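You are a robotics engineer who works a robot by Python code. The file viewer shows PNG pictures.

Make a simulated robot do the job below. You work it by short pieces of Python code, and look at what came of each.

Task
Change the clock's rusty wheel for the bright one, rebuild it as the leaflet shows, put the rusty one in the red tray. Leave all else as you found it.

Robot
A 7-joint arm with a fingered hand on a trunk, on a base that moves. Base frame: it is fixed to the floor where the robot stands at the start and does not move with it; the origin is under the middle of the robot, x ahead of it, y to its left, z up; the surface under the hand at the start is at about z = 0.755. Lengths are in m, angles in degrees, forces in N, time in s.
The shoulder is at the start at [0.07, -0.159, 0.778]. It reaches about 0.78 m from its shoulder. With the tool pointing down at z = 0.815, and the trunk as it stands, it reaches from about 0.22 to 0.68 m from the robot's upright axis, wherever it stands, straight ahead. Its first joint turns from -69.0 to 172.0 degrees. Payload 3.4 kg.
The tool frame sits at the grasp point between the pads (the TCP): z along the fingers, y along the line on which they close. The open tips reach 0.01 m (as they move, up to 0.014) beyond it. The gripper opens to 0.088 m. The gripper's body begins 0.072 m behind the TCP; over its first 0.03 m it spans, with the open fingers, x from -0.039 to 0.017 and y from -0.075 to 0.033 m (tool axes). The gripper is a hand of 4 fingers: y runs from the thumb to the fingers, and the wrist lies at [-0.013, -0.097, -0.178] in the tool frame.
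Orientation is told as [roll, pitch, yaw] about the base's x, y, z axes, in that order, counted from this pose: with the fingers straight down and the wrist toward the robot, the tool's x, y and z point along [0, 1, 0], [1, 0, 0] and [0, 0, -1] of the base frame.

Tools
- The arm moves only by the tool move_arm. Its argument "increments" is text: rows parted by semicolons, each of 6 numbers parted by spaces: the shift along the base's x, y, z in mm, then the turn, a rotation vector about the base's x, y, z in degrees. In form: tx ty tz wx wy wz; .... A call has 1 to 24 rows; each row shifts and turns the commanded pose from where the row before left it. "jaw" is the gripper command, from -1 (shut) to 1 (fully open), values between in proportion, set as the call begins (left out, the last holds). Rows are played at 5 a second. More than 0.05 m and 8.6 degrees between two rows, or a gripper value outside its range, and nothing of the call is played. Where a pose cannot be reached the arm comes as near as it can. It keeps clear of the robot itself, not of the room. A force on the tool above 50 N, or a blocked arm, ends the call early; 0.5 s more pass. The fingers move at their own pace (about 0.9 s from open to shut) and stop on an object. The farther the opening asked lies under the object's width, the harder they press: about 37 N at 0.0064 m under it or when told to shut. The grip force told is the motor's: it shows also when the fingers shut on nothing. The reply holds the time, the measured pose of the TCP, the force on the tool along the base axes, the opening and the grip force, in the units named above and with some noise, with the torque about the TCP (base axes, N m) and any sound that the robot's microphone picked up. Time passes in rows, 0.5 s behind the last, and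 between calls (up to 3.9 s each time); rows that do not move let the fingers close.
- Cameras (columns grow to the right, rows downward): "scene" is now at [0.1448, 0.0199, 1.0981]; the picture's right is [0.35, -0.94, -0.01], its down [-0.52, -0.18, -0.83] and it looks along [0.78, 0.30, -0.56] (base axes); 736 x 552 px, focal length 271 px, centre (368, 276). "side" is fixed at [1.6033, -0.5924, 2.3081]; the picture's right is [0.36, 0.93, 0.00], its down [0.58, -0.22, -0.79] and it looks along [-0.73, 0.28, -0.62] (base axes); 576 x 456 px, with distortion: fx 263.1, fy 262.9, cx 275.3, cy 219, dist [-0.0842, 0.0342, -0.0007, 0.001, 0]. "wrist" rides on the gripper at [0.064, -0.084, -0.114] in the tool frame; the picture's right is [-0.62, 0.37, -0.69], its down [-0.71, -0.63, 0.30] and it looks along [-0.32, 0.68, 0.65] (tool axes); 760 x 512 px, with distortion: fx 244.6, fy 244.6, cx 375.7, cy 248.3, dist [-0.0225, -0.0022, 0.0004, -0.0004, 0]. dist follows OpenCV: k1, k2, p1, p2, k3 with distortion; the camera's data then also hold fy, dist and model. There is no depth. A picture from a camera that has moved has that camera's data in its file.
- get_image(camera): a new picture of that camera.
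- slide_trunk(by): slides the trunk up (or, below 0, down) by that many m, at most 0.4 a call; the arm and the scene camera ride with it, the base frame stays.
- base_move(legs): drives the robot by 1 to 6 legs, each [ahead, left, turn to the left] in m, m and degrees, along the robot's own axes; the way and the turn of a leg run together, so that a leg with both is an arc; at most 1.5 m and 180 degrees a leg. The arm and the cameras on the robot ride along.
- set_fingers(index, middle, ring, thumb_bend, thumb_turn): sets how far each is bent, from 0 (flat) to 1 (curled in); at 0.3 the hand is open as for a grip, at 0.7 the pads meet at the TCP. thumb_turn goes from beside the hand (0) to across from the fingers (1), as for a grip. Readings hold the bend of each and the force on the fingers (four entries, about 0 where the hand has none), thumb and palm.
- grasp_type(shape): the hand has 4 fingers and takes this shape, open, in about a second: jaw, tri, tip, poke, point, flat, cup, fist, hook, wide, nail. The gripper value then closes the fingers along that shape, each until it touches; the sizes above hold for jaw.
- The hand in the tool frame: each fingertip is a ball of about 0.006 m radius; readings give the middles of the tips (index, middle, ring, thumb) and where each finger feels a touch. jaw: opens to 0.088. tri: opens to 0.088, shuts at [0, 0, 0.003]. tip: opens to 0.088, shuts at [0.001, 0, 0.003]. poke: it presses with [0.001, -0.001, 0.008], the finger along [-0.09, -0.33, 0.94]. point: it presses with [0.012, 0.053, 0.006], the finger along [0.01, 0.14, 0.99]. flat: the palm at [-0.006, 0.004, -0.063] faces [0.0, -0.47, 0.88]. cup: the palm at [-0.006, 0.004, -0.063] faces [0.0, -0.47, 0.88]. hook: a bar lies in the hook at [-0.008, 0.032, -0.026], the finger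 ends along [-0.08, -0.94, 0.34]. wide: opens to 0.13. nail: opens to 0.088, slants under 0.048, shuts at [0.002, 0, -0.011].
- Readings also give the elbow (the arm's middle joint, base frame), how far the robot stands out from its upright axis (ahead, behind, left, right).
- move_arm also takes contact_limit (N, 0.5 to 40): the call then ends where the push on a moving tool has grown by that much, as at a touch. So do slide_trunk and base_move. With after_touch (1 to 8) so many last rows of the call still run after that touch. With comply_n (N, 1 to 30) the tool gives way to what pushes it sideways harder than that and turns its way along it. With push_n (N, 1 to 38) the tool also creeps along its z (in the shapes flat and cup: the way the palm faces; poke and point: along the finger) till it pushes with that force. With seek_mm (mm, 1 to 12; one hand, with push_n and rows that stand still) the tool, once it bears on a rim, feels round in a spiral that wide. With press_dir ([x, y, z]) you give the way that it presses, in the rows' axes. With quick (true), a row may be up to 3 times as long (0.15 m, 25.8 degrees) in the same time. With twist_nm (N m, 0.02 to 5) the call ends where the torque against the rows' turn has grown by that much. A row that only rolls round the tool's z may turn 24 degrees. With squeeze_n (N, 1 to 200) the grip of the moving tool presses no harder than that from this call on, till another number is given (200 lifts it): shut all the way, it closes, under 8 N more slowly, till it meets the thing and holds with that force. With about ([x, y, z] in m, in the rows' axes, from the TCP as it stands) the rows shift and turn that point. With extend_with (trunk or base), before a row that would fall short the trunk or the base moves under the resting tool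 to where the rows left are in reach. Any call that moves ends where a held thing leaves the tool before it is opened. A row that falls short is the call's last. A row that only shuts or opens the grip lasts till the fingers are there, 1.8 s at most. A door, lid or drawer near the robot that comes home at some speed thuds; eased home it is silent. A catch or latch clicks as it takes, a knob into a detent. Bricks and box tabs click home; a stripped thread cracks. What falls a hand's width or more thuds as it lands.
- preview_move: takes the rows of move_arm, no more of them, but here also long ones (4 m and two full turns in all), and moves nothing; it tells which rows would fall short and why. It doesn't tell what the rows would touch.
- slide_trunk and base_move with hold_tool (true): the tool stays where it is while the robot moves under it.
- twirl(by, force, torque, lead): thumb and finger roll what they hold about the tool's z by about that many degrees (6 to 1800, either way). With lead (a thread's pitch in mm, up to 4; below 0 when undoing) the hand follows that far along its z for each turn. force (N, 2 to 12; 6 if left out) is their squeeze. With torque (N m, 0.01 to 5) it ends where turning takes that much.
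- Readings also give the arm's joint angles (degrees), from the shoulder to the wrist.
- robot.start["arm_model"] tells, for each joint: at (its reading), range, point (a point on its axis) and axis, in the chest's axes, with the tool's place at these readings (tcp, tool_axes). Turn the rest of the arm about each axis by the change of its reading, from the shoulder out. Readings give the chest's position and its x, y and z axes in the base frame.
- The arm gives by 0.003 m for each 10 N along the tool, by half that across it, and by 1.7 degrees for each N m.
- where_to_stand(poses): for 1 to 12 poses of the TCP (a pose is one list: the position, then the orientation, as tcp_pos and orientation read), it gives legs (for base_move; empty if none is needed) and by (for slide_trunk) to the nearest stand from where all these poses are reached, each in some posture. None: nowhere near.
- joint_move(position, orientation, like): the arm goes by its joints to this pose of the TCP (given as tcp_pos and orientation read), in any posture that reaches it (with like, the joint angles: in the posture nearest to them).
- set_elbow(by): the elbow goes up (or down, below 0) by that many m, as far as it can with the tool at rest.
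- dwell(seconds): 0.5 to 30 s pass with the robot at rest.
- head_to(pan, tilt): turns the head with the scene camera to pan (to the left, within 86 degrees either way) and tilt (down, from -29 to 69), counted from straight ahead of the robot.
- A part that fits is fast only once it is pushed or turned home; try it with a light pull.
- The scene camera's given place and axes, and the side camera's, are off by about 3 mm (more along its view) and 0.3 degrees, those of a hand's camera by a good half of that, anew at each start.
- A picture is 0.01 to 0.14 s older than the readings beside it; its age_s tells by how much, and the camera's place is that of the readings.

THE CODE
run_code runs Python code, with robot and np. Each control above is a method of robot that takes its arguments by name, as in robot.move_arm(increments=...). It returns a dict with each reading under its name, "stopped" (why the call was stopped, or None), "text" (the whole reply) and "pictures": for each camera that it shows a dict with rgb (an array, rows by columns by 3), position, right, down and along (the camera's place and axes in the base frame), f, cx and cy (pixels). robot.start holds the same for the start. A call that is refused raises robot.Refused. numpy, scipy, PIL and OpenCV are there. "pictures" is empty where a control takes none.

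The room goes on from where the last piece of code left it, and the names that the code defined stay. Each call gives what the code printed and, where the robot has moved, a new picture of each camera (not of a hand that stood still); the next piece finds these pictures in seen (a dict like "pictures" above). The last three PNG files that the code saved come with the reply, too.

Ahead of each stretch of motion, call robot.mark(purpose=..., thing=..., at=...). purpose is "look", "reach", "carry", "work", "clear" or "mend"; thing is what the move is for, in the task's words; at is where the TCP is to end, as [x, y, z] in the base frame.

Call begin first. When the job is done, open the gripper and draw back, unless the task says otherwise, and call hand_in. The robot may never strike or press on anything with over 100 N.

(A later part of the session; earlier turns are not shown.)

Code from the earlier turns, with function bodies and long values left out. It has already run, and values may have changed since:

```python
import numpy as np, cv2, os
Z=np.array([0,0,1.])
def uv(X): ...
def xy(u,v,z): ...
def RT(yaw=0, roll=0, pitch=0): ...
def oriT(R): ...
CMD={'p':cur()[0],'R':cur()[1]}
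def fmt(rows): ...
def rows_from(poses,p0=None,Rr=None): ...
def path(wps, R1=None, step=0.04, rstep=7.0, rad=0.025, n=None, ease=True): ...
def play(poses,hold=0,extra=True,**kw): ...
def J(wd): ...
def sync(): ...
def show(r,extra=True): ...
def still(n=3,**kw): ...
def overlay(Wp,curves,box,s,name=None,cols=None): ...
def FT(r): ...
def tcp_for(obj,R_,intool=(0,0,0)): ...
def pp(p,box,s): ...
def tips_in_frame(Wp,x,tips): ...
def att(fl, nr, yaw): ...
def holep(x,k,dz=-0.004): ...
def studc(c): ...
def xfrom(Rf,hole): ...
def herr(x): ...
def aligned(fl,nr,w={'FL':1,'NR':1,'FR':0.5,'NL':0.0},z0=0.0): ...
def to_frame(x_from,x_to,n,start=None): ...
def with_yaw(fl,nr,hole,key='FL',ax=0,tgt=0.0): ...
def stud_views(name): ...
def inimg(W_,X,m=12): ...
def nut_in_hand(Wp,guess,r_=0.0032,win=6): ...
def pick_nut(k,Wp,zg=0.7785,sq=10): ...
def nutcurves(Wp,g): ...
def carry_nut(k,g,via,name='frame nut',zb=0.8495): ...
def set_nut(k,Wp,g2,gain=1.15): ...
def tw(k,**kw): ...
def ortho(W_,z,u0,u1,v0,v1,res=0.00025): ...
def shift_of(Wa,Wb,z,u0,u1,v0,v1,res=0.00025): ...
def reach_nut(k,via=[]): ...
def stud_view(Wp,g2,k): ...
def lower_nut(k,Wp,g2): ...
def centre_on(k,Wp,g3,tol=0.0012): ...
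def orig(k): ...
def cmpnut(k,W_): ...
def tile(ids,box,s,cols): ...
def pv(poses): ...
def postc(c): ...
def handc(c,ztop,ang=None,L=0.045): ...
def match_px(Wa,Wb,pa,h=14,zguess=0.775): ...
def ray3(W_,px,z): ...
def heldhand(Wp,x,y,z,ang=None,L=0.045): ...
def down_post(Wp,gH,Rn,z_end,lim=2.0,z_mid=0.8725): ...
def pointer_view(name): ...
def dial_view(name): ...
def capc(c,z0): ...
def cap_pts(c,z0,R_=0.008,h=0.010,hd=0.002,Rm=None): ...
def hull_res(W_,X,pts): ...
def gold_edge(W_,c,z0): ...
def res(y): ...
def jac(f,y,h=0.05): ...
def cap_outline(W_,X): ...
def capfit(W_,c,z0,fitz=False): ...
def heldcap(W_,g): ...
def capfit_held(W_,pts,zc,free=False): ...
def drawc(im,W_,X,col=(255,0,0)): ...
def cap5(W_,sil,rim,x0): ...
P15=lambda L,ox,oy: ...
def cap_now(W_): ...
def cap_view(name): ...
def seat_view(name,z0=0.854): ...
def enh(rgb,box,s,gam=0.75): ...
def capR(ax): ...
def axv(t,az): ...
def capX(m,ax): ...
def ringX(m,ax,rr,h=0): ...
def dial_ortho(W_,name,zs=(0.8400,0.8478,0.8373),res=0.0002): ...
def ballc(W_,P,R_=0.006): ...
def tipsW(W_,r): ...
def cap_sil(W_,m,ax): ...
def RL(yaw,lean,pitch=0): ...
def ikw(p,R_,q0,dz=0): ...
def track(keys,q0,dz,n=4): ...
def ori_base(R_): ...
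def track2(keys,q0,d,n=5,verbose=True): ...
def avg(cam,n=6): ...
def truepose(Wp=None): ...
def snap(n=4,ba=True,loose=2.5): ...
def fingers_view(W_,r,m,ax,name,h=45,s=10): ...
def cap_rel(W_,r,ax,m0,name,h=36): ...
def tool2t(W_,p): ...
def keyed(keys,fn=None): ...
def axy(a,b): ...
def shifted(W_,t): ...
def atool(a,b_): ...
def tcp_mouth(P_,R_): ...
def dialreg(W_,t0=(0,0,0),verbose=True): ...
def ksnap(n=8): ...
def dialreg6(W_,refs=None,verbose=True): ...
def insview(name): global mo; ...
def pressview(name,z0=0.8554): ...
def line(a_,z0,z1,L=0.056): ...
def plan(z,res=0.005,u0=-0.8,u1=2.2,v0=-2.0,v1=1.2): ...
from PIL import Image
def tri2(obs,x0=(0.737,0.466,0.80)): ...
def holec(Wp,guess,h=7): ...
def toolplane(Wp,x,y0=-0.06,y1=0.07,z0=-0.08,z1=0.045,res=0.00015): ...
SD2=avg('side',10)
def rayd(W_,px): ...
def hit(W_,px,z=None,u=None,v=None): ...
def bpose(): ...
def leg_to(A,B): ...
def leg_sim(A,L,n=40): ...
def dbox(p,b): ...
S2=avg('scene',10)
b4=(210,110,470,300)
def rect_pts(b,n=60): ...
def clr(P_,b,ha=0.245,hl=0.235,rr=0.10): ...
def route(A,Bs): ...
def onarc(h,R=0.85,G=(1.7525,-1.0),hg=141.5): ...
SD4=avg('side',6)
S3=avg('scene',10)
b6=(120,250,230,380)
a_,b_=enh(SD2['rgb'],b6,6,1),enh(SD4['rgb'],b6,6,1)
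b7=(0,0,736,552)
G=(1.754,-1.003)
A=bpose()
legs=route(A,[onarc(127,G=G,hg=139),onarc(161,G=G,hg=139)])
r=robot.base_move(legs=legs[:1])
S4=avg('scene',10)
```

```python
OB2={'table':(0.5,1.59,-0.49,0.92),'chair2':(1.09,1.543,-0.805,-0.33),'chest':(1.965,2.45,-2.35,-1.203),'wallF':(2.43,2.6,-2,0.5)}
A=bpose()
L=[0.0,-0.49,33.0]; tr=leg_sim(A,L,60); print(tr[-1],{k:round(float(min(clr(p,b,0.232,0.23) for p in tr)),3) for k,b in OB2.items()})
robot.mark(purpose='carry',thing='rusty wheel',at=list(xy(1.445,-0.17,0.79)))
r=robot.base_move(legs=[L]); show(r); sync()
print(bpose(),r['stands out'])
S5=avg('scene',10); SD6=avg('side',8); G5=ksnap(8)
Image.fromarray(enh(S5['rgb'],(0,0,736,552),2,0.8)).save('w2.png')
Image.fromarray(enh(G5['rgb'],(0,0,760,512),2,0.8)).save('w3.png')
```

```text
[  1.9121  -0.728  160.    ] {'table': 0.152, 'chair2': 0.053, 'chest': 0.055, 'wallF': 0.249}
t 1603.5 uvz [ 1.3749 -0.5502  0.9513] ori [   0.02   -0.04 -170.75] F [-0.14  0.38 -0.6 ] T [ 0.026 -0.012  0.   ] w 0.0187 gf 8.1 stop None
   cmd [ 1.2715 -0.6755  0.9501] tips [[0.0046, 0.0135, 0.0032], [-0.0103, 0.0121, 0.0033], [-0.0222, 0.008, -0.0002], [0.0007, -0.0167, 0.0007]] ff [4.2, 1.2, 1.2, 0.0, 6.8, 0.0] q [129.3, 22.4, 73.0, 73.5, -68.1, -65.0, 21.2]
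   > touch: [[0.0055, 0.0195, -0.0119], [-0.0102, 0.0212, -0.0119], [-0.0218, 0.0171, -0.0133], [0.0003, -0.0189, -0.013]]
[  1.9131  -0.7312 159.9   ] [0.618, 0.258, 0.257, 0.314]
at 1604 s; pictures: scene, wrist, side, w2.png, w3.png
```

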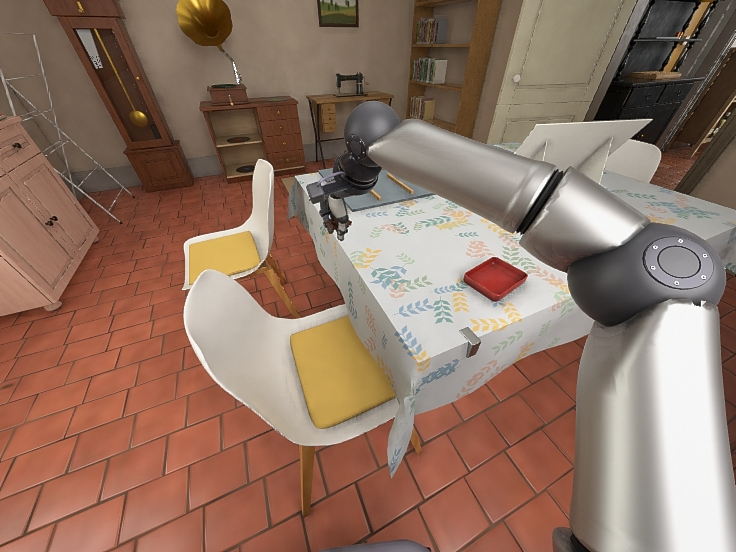

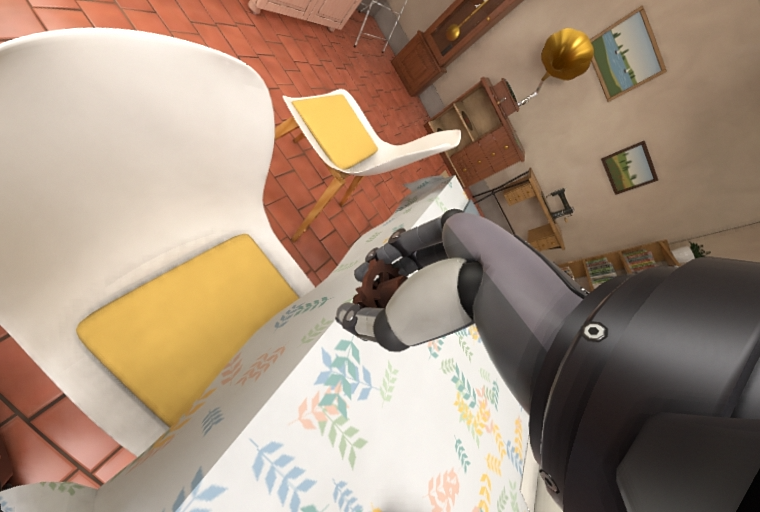

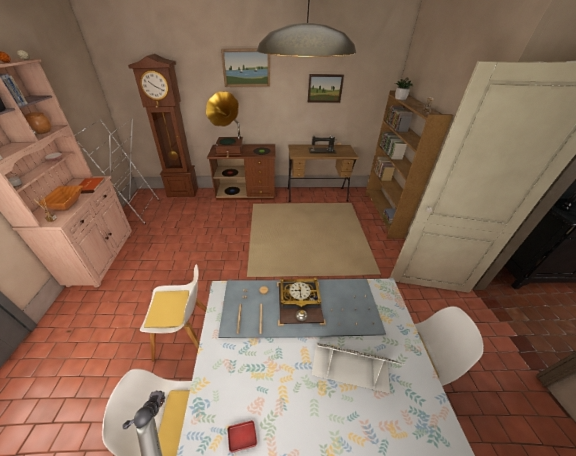

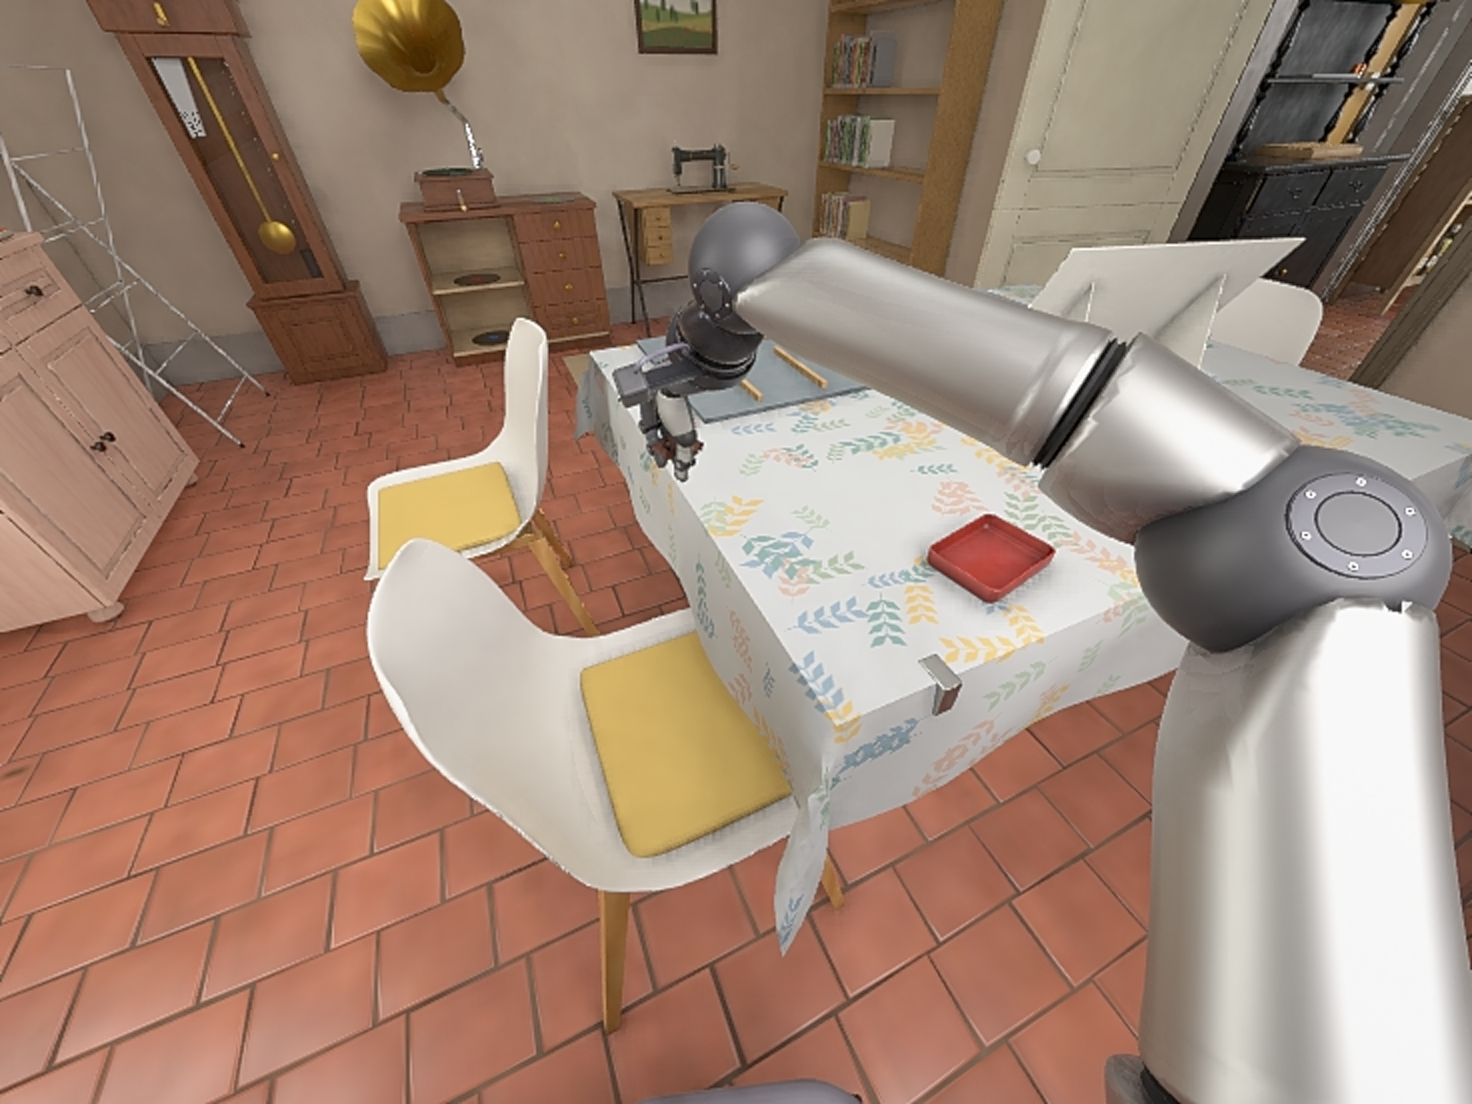

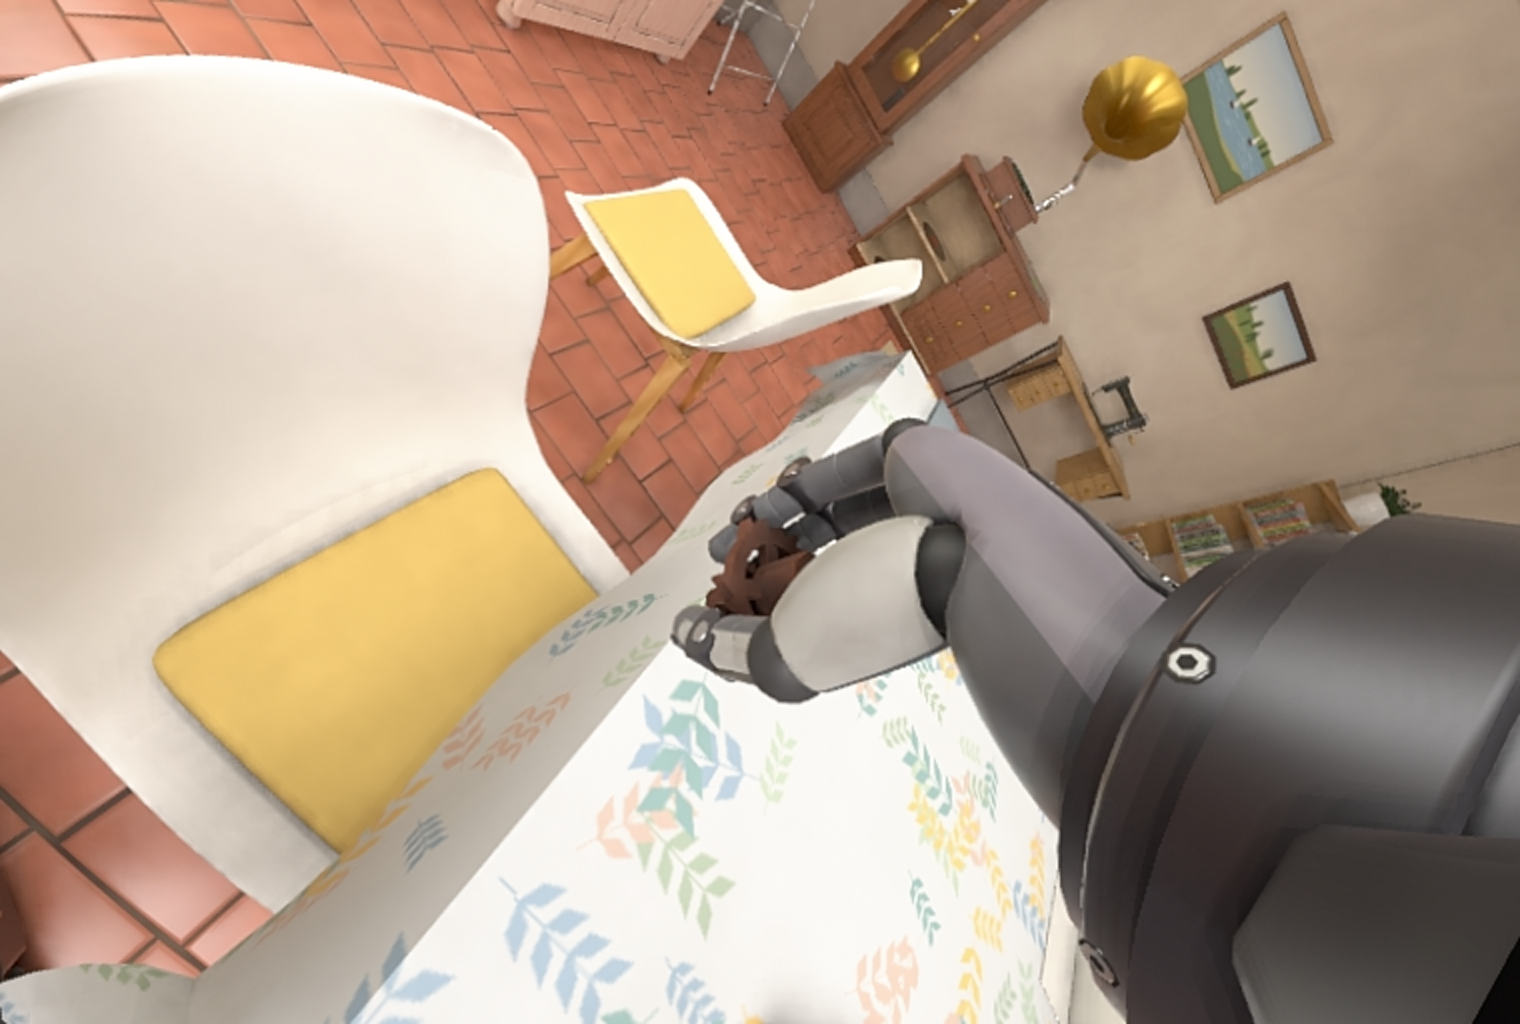

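```python
b8=(455,248,540,310); Image.fromarray(enh(S5['rgb'],b8,14,0.8)).save('w1.png')
for z in (0.782,):
    cr=[hit(S5,pp(p,b7,2),z) for p in [(927,551),(985,512),(1057,550),(994,592)]]
    print(np.round(cr,3),np.mean(cr,0))
print('foot',hit(S5,pp((611,1030),b7,2),0),'corner',hit(S5,pp((836,728),b7,2),0.762),'bottom corner',hit(S5,pp((990,602),b7,2),0.762))
print(oriT(CMD['R']),uv(CMD['p']))
```

```text
[[ 1.425 -0.247  0.782]
 [ 1.394 -0.122  0.782]
 [ 1.492 -0.101  0.782]
 [ 1.515 -0.227  0.782]] [ 1.4563 -0.1743  0.782 ]
foot [ 1.5342 -0.7918  0.    ] corner [ 1.5755 -0.474   0.762 ] bottom corner [ 1.5122 -0.2225  0.762 ]
[   0.0219   -0.0367 -170.7464] [ 1.3749 -0.5502  0.9513]
at 1604 s; pictures: w1.png
```

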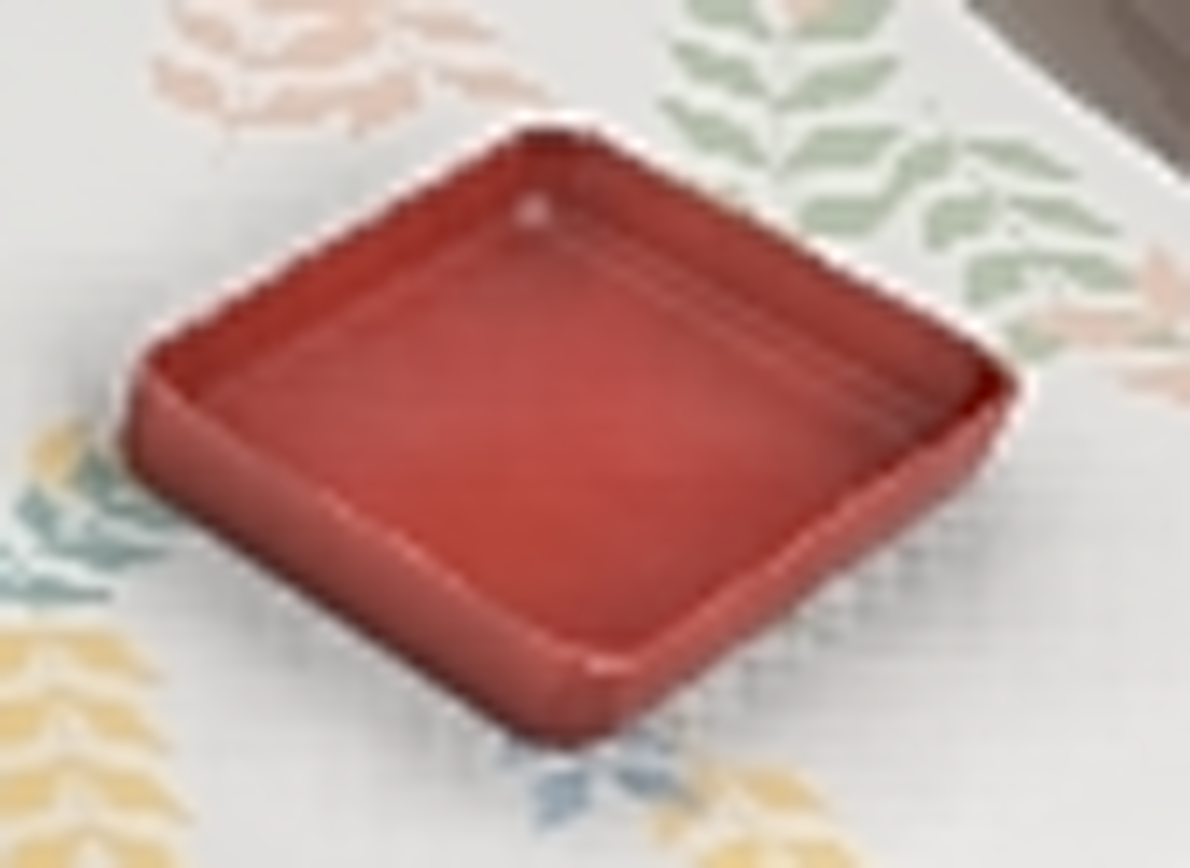

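```python
TR=np.array([1.456,-0.174]); Rg=RT(138)
tg=tcp_for((TR[0],TR[1],0.80),Rg,(-0.006,0.003,0.014)); print(tg)
P=path([(tg[0]-0.004,tg[1]-0.02,0.875),tuple(tg)],Rg,rad=0.06,n=15)
for p,R in P[::2]: print(np.round(uv(p),3))
t=robot.preview_move(increments=fmt(rows_from(P+[(P[-1][0]-Z*0.04,Rg)])))['text']; print(t[:300])
if t.startswith('every'):
    robot.mark(purpose='carry',thing='rusty wheel',at=list(xy(tg[0],tg[1],0.779)))
    r=play(P); FT(r)
    G6=ksnap(8); S6=avg('scene',6); SD7=avg('side',6)
    cs=[np.array([xy(*c) for c in cr+cr[:1]])]
    overlay(G6,cs,(200,130,520,450),3,'w1.png'); Image.fromarray(enh(SD7['rgb'],(200,380,300,456),10,0.9)).save('w2.png')
```

```text
[ 1.4555 -0.1801  0.814 ]
[ 1.378 -0.536  0.948]
[ 1.388 -0.493  0.939]
[ 1.4   -0.433  0.926]
[ 1.415 -0.365  0.911]
[ 1.431 -0.296  0.896]
[ 1.445 -0.232  0.88 ]
[ 1.453 -0.191  0.847]
[ 1.455 -0.18   0.814]
every row is in reach
fingertips at the last pose, as now bent (base frame): [[1.295, -0.65, 0.769], [1.31, -0.645, 0.769], [1.323, -0.642, 0.772], [1.313, -0.675, 0.77]]
t 1607.2 uvz [ 1.4555 -0.1795  0.8126] ori [ -0.23   0.02 138.08] F [-0.03 -0.22 -1.4 ] T [ 0.012  0.026 -0.02 ] w 0.0195 gf 8.1 stop None
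   cmd [ 1.4555 -0.1801  0.814 ] tips [[0.0047, 0.0129, 0.0031], [-0.0085, 0.0112, 0.0029], [-0.0222, 0.008, -0.0002], [-0.0001, -0.0155, 0.002]] ff [3.9, 1.4, 1.0, 0.1, 6.4, 0.0] q [126.1, 52.3, 49.9, 72.2, -90.3, -57.5, 41.0]
   > touch: [[0.0045, 0.0189, -0.0128], [-0.0091, 0.0219, -0.0132], [-0.0227, 0.0168, -0.0129], [-0.0006, -0.0194, -0.0147]]
   F uvz [-0.03 -0.22 -1.4 ] T uvz [ 0.012  0.026 -0.02 ] w 0.0195 ff [3.9, 1.4, 1.0, 0.1, 6.4, 0.0] tips [[0.0047, 0.0129, 0.0031], [-0.0001, -0.0155, 0.002]] touch [[0.0045, 0.0189, -0.0128], [-0.0091, 0.0219, -0.0132], [-0.0227, 0.0168, -0.0129], [-0.0006, -0.0194, -0.0147]] None
at 1607 s; pictures: scene, wrist, side, w1.png, w2.png
```

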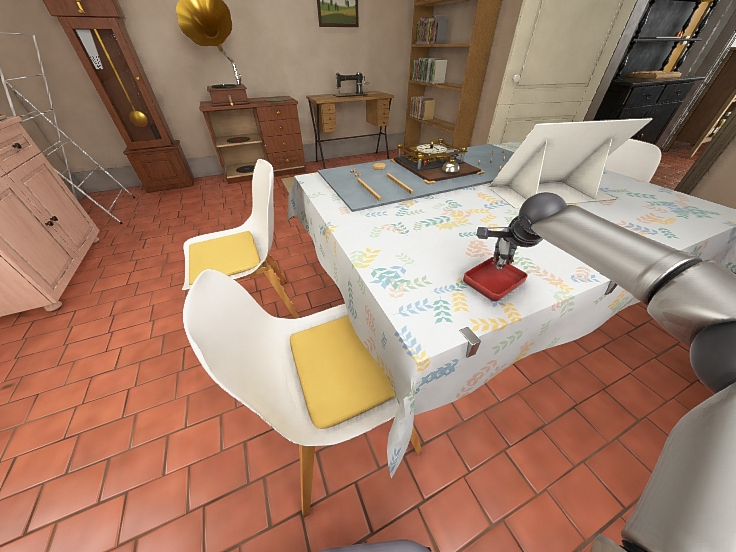

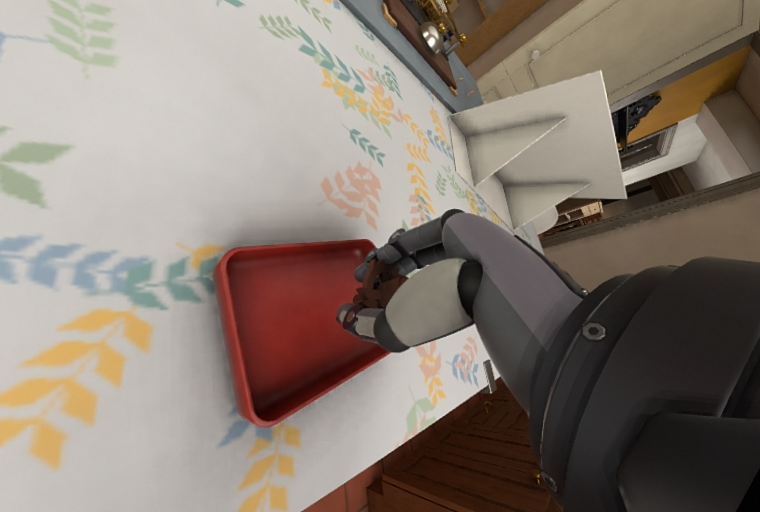

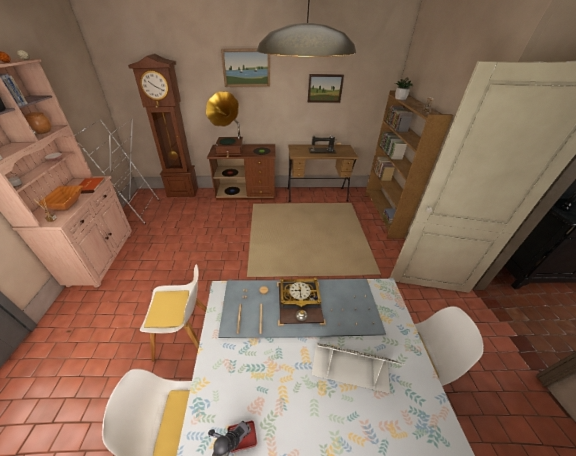

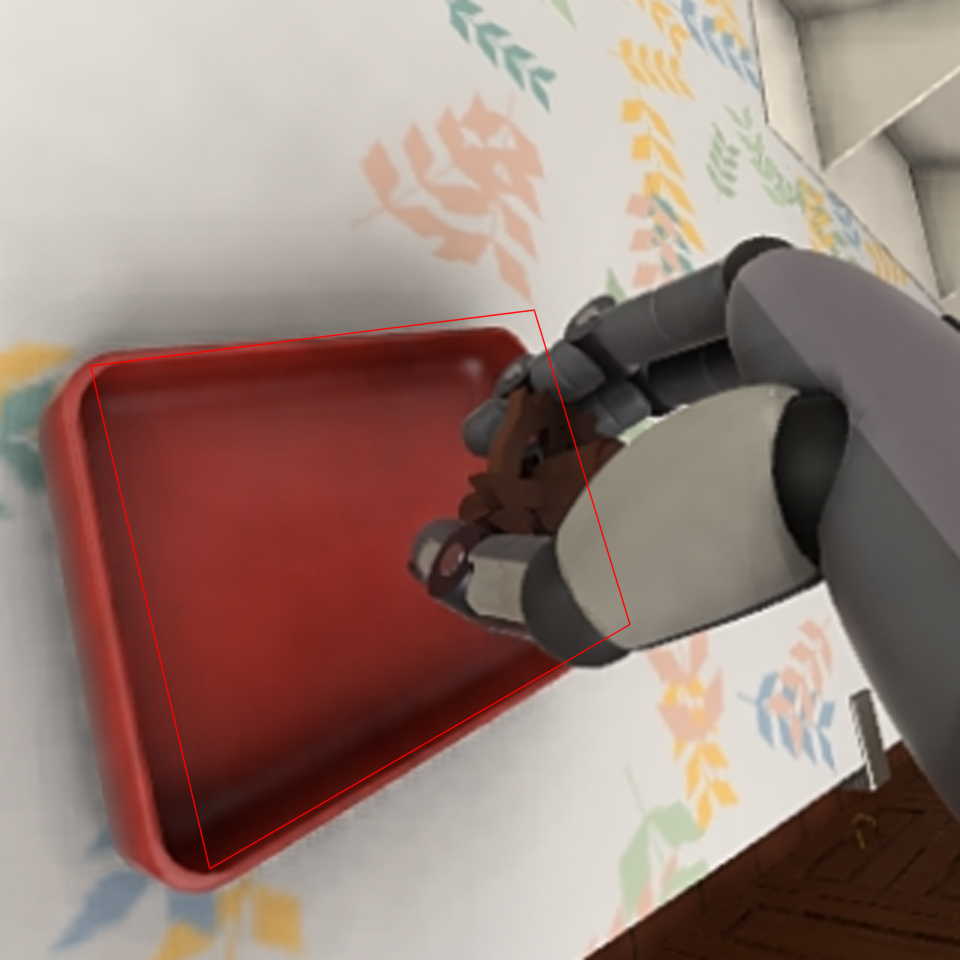

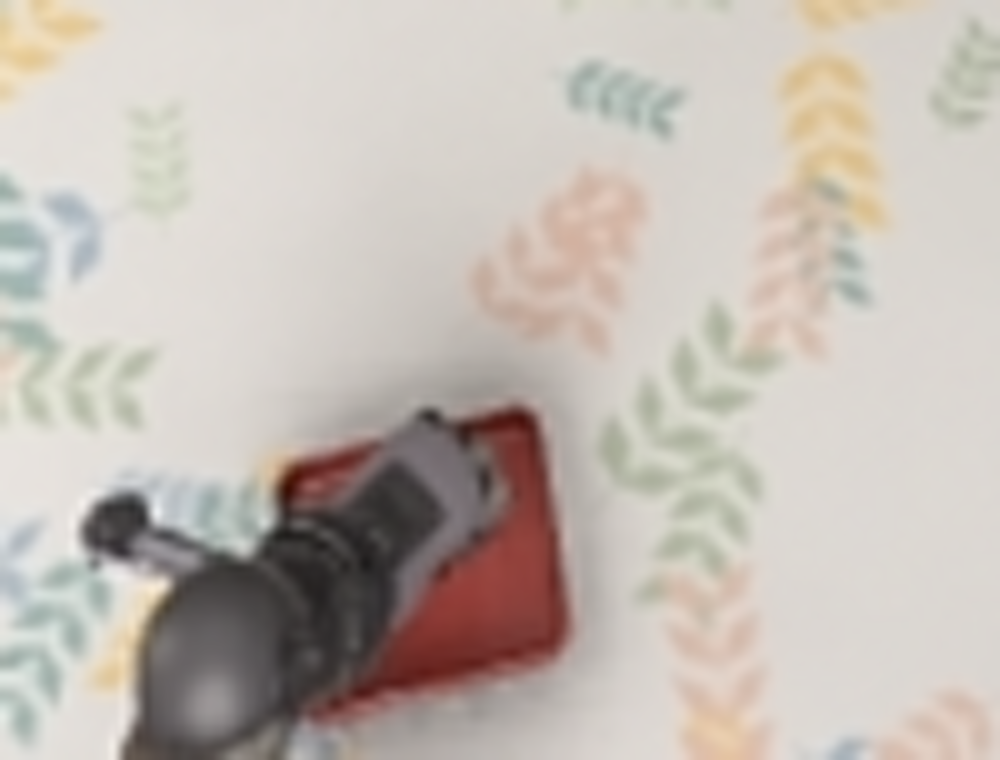

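```python
c0=uv(CMD['p']); e=c0[:2]+np.array([0.005,-0.005])
zs=[0.808,0.802,0.796,0.791,0.787,0.784,0.781,0.779,0.777,0.775,0.773]
P=[(xy(*(c0[:2]+(e-c0[:2])*min(1,(i+1)/4)),z),Rg) for i,z in enumerate(zs)]
robot.mark(purpose='carry',thing='rusty wheel',at=list(xy(e[0],e[1],0.779)))
r=play(P,contact_limit=2.5); FT(r)
G7=ksnap(8)
Image.fromarray(enh(G7['rgb'],(200,130,520,450),3,0.7)).save('w1.png')
```

```text
t 1610.0 uvz [ 1.4618 -0.1853  0.7704] ori [ -0.25   0.08 137.96] F [-0.24  0.97 -0.7 ] T [ 0.003 -0.009 -0.02 ] w 0.0195 gf 7.7 stop None
   cmd [ 1.4605 -0.1851  0.773 ] tips [[0.0047, 0.0129, 0.0031], [-0.0085, 0.0112, 0.0029], [-0.0222, 0.008, -0.0002], [-0.0001, -0.0155, 0.002]] ff [3.9, 1.6, 0.9, 0.0, 6.5, 0.1] q [124.5, 54.2, 46.6, 77.3, -94.2, -53.0, 46.5]
   > touch: [[0.0044, 0.0186, -0.0127], [-0.0091, 0.022, -0.0127], [-0.0218, 0.0167, -0.0128], [0.0003, -0.0187, -0.0153]]
   F uvz [-0.24  0.97 -0.7 ] T uvz [ 0.003 -0.009 -0.02 ] w 0.0195 ff [3.9, 1.6, 0.9, 0.0, 6.5, 0.1] tips [[0.0047, 0.0129, 0.0031], [-0.0001, -0.0155, 0.002]] touch [[0.0044, 0.0186, -0.0127], [-0.0091, 0.022, -0.0127], [-0.0218, 0.0167, -0.0128], [0.0003, -0.0187, -0.0153]] None
at 1610 s; pictures: scene, wrist, side, w1.png
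```

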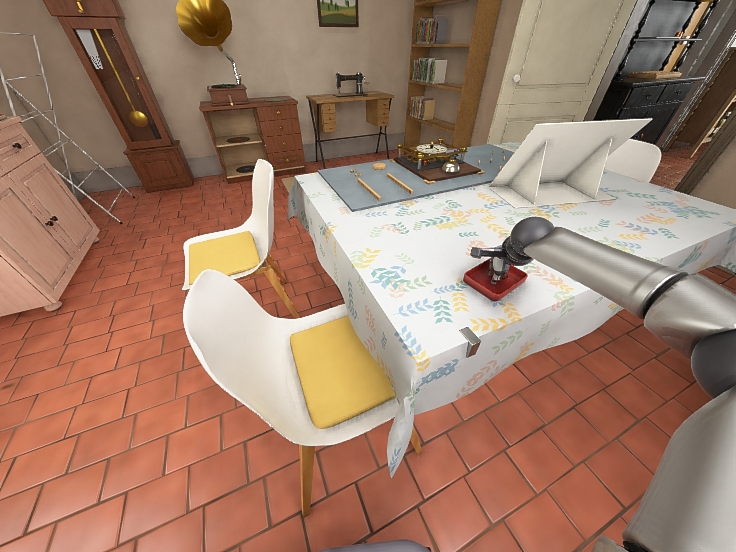

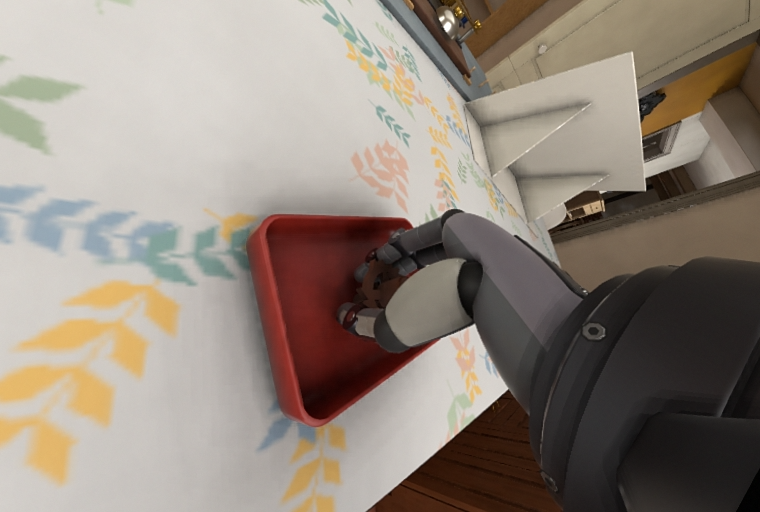

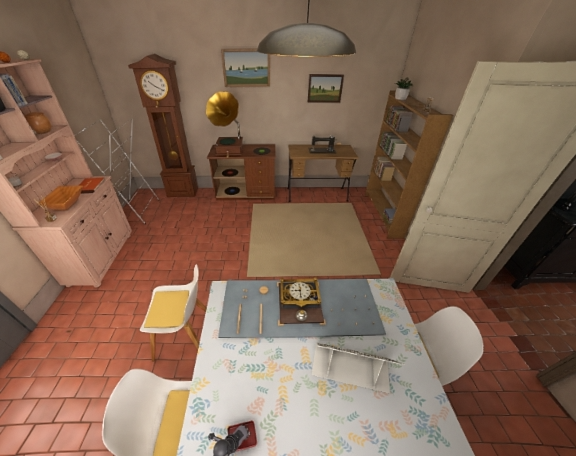

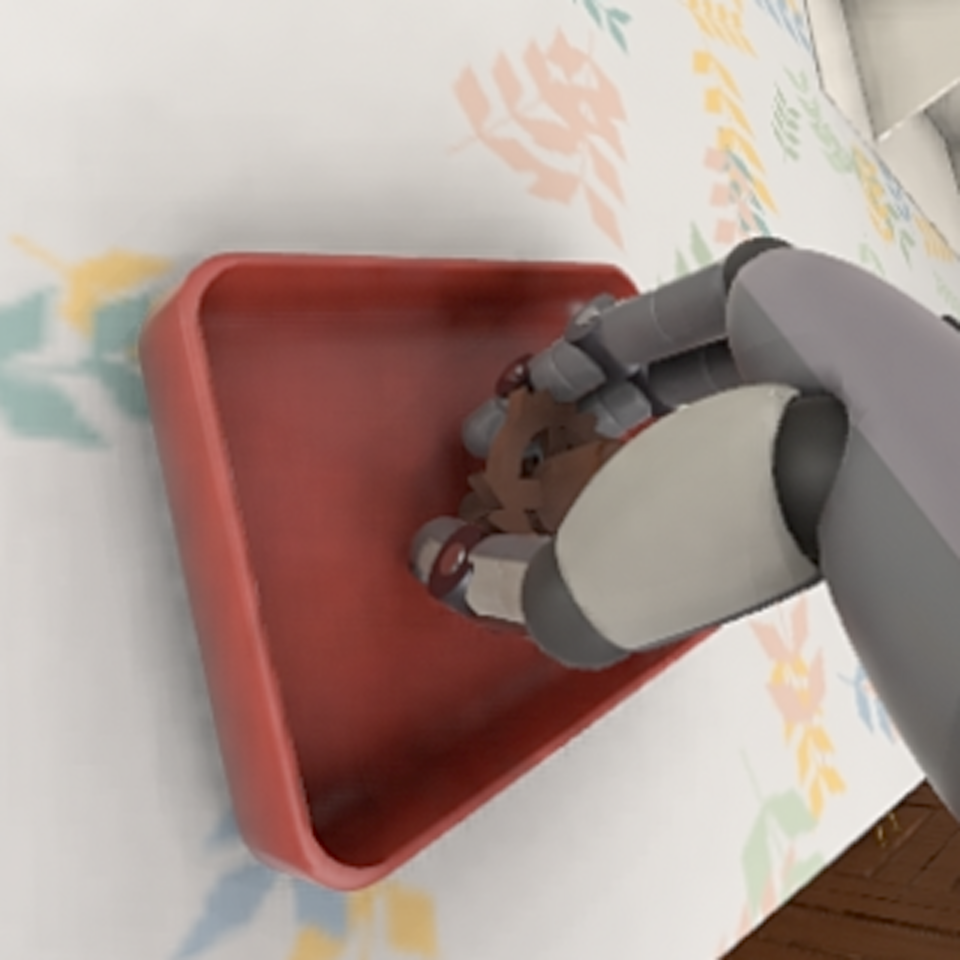

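```python
def ncc(z):
    a=ortho(G6,z,1.36,1.55,-0.33,-0.265,0.0004).astype(float); b=ortho(G7,z,1.36,1.55,-0.33,-0.265,0.0004).astype(float)
    a=a[...,0]-a[...,2]; b=b[...,0]-b[...,2]; a-=a.mean(); b-=b.mean(); return (a*b).sum()/np.sqrt((a*a).sum()*(b*b).sum())
for z in np.arange(0.745,0.768,0.002): print(round(z,3),round(ncc(z),3))
bb=(200,130,520,450)
print(tri2([(G6,pp((190,882),bb,3)),(G7,pp((350,878),bb,3))],(1.51,-0.23,0.78)))
print(tri2([(G6,pp((92,366),bb,3)),(G7,pp((212,268),bb,3))],(1.42,-0.25,0.78)))
```

```text
0.745 0.949
0.747 0.944
0.749 0.938
0.751 0.931
0.753 0.923
0.755 0.914
0.757 0.903
0.759 0.891
0.761 0.878
0.763 0.865
0.765 0.849
0.767 0.833
(array([ 1.5165, -0.2299,  0.7814]), array([ 0.0952,  1.5735, -0.0899, -1.2896]))
(array([ 1.4231, -0.244 ,  0.773 ]), array([ 1.0157,  1.1274, -0.8569, -0.9568]))
at 1610 s; pictures: none, as the robot has not moved
```

```python
P=[(CMD['p']-Z*0.0012*(i+1),Rg) for i in range(10)]
r=play(P,contact_limit=2.0); FT(r)
G8=ksnap(8)
Image.fromarray(enh(G8['rgb'],(200,130,520,450),3,0.7)).save('w1.png')
```

```text
t 1611.5 uvz [ 1.4608 -0.1848  0.7689] ori [ -0.28  -0.01 137.89] F [ 0.5   0.08 -0.1 ] T [0.015 0.048 0.01 ] w 0.0194 gf 7.7 stop stopped in row 5: the force on the tool changed by as much as was asked; the commanded pose now lies on the row's line, as far along as the tool got
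   cmd [ 1.4605 -0.1851  0.761 ] tips [[0.0047, 0.0129, 0.0031], [-0.0085, 0.0112, 0.0029], [-0.0222, 0.008, -0.0002], [0.0008, -0.0162, 0.002]] ff [3.8, 1.5, 0.9, 0.0, 6.1, 0.1] q [124.4, 54.1, 46.4, 77.4, -94.3, -52.6, 46.7]
   > touch: [[0.0053, 0.0188, -0.0138], [-0.0097, 0.007, 0.0026], [-0.0226, 0.0172, -0.0143], [0.0004, -0.0191, -0.0142]]
   > stopped in row 5: the force on the tool changed by as much as was asked; the commanded pose now lies on the row's line, as far along as the tool got
   F uvz [ 0.5   0.08 -0.1 ] T uvz [0.015 0.048 0.01 ] w 0.0194 ff [3.8, 1.5, 0.9, 0.0, 6.1, 0.1] tips [[0.0047, 0.0129, 0.0031], [0.0008, -0.0162, 0.002]] touch [[0.0053, 0.0188, -0.0138], [-0.0097, 0.007, 0.0026], [-0.0226, 0.0172, -0.0143], [0.0004, -0.0191, -0.0142]] stopped in row 5: the force on the tool changed by as much as was asked; the commanded pose now lies on the row's line, as far along as the tool got
at 1612 s; pictures: scene, wrist, side, w1.png
```

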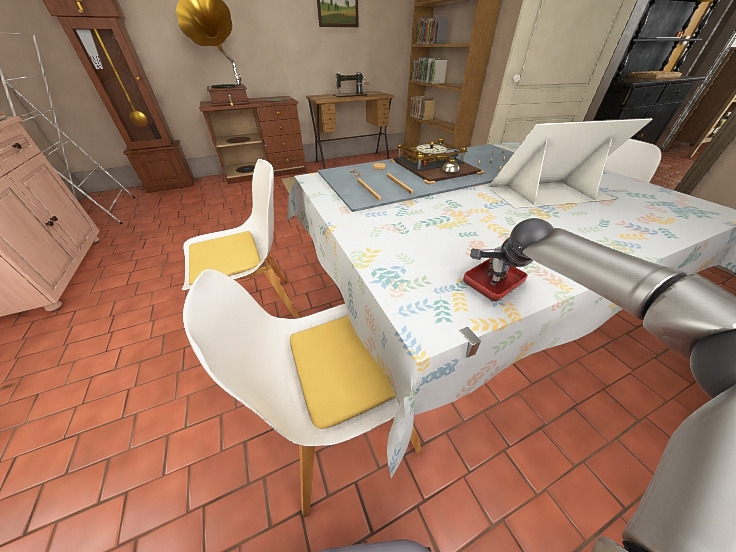

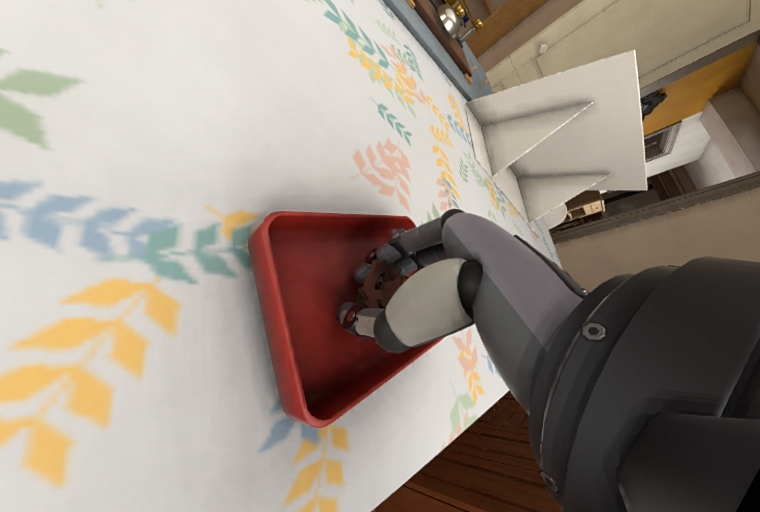

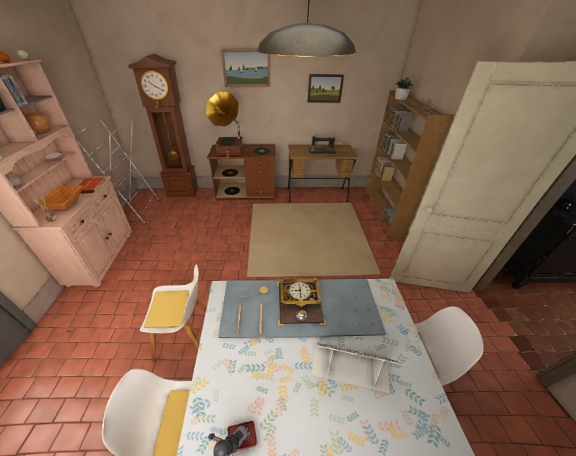

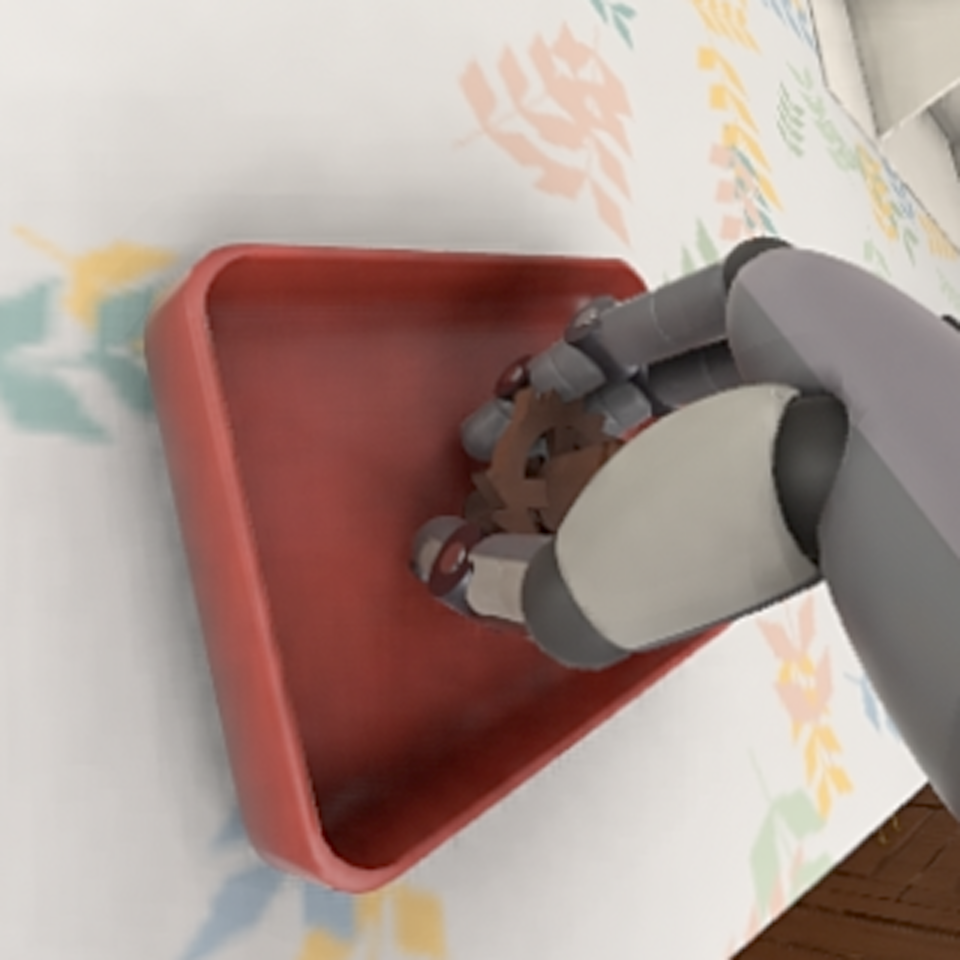

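```python
robot.mark(purpose='clear',thing='rusty wheel',at=list(CMD['p']+Z*0.15))
r=still(2,jaw=J(0.060)); FT(r)
G9=ksnap(8)
Image.fromarray(enh(G9['rgb'],(200,130,520,450),3,0.7)).save('w1.png')
```

```text
t 1613.2 uvz [ 1.4605 -0.1849  0.7694] ori [ -0.26  -0.07 137.91] F [-0.03  0.09 -0.2 ] T [-0.02   0.025  0.03 ] w 0.0624 gf 0.1 stop None
   cmd [ 1.4608 -0.1848  0.7689] tips [[0.0048, 0.0364, 0.0046], [-0.0094, 0.0359, 0.0029], [-0.0228, 0.0356, -0.0002], [-0.0004, -0.0373, 0.0035]] ff [0.1, 0.3, 0.1, 0.0, 0.0, 0.1] q [124.4, 54.1, 46.4, 77.3, -94.3, -52.6, 46.7]
   > mean force: [0.2, -0.04, 0.05]
   F uvz [0.2  0.03 0.05] T uvz [-0.02   0.025  0.03 ] w 0.0624 ff [0.1, 0.3, 0.1, 0.0, 0.0, 0.1] tips [[0.0048, 0.0364, 0.0046], [-0.0004, -0.0373, 0.0035]] touch None None
at 1613 s; pictures: scene, wrist, side, w1.png
```

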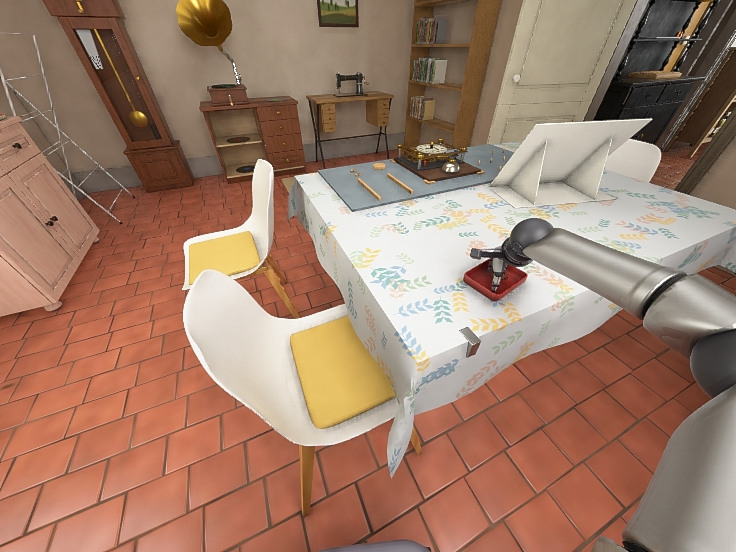

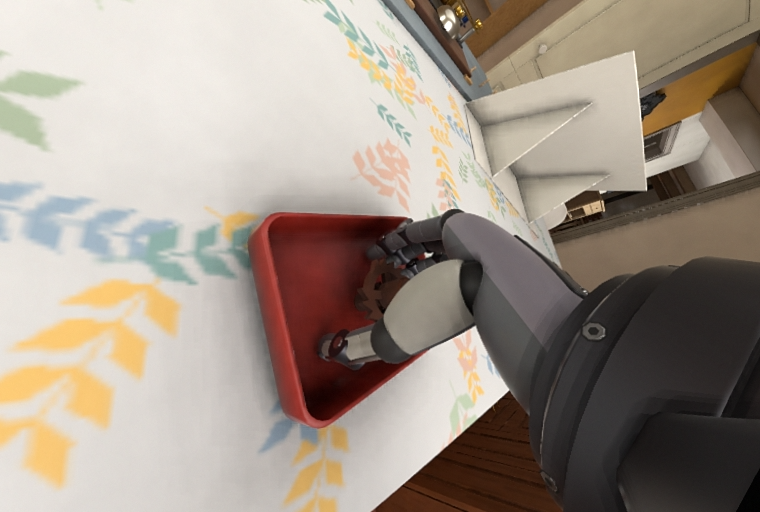

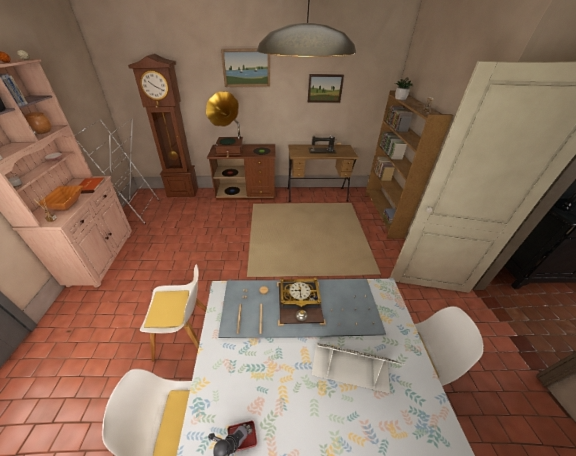

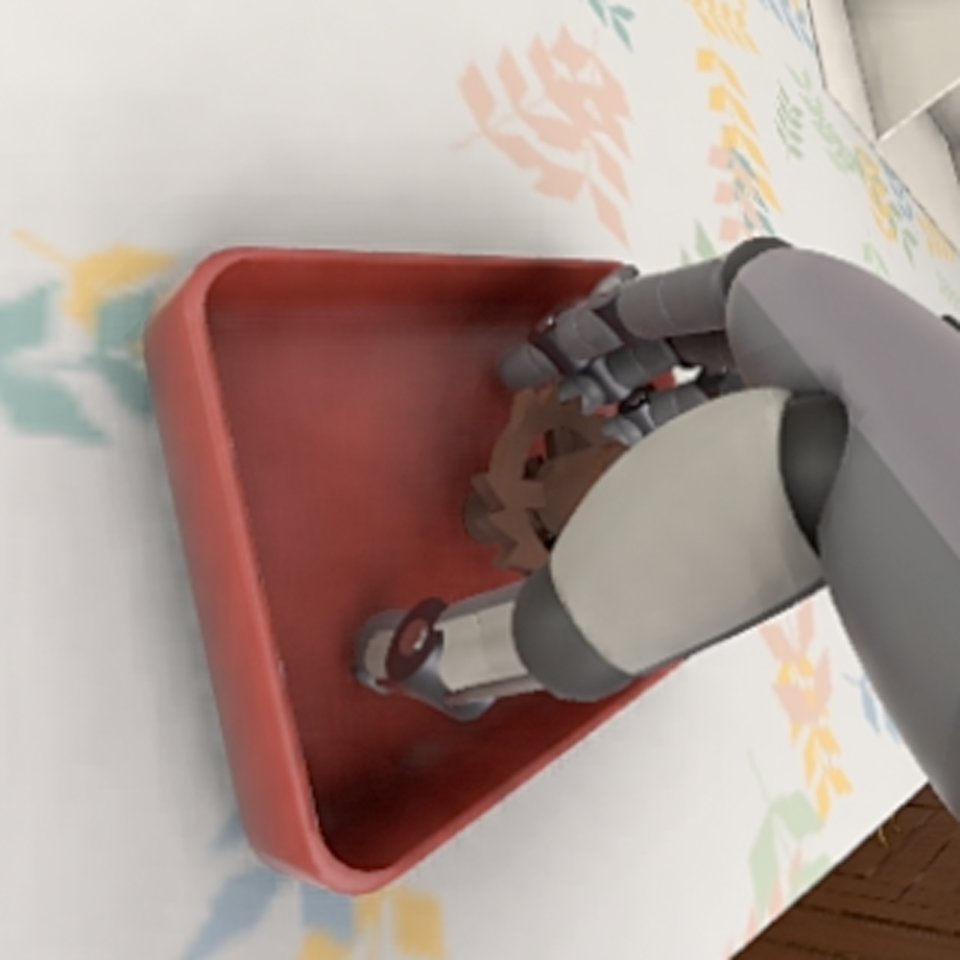

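```python
c0=uv(CMD['p'])
robot.mark(purpose='clear',thing='rusty wheel',at=list(xy(c0[0]+0.05,c0[1]-0.05,0.93)))
P=[(xy(c0[0],c0[1],c0[2]+dz),Rg) for dz in (0.006,0.016,0.030,0.048)]
r=play(P)
P=path([(c0[0]+0.005,c0[1]-0.005,0.87),(c0[0]+0.05,c0[1]-0.05,0.93)],Rg,rad=0.04,n=6)
t=robot.preview_move(increments=fmt(rows_from(P)))['text']; print(t[:100])
if t.startswith('every'): r=play(P,jaw=1)
G10=ksnap(8); S7=avg('scene',10); SD8=avg('side',12)
Image.fromarray(enh(G10['rgb'],(170,200,450,440),4,0.7)).save('w1.png')
Image.fromarray(enh(S7['rgb'],(320,110,560,320),6,0.85)).save('w2.png')
a_=enh(robot.start['pictures']['side']['rgb'],(90,240,500,456),4,1); b_=enh(SD8['rgb'],(90,240,500,456),4,1)
Image.fromarray(np.vstack([a_,b_])).save('w3.png')
```

```text
t 1614.7 uvz [ 1.4602 -0.1851  0.8194] ori [  0.3    0.25 138.12] F [ 1.05 -0.26  0.2 ] T [-0.009 -0.003  0.   ] w 0.0624 gf 0.0 stop None
   cmd [ 1.4608 -0.1848  0.8169] tips [[0.0048, 0.0364, 0.0046], [-0.0094, 0.0359, 0.0029], [-0.0228, 0.0356, -0.0002], [-0.0004, -0.0373, 0.0035]] ff [0.0, 0.0, 0.0, 0.0, 0.0, 0.1] q [128.8, 52.8, 47.6, 74.5, -89.5, -57.7, 42.0]
every row is in reach
fingertips at the last pose, as now bent (base frame): [[1.318, -0.701, 0.926]
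t 1616.3 uvz [ 1.51   -0.2351  0.9308] ori [  0.39   0.08 138.01] F [ 0.14 -0.38  0.8 ] T [ 0.001 -0.032 -0.01 ] w 0.0838 gf 0.1 stop None
   cmd [ 1.5108 -0.2348  0.93  ] tips [[0.0064, 0.05, 0.0012], [-0.0091, 0.0504, 0.0038], [-0.0226, 0.0505, 0.0006], [0.0006, -0.0506, 0.0008]] ff [0.0, 0.1, 0.0, 0.1, 0.0, 0.0] q [146.3, 56.3, 50.1, 85.0, -87.9, -74.9, 43.7]
at 1616 s; pictures: scene, wrist, side, w1.png, w2.png, w3.png
```

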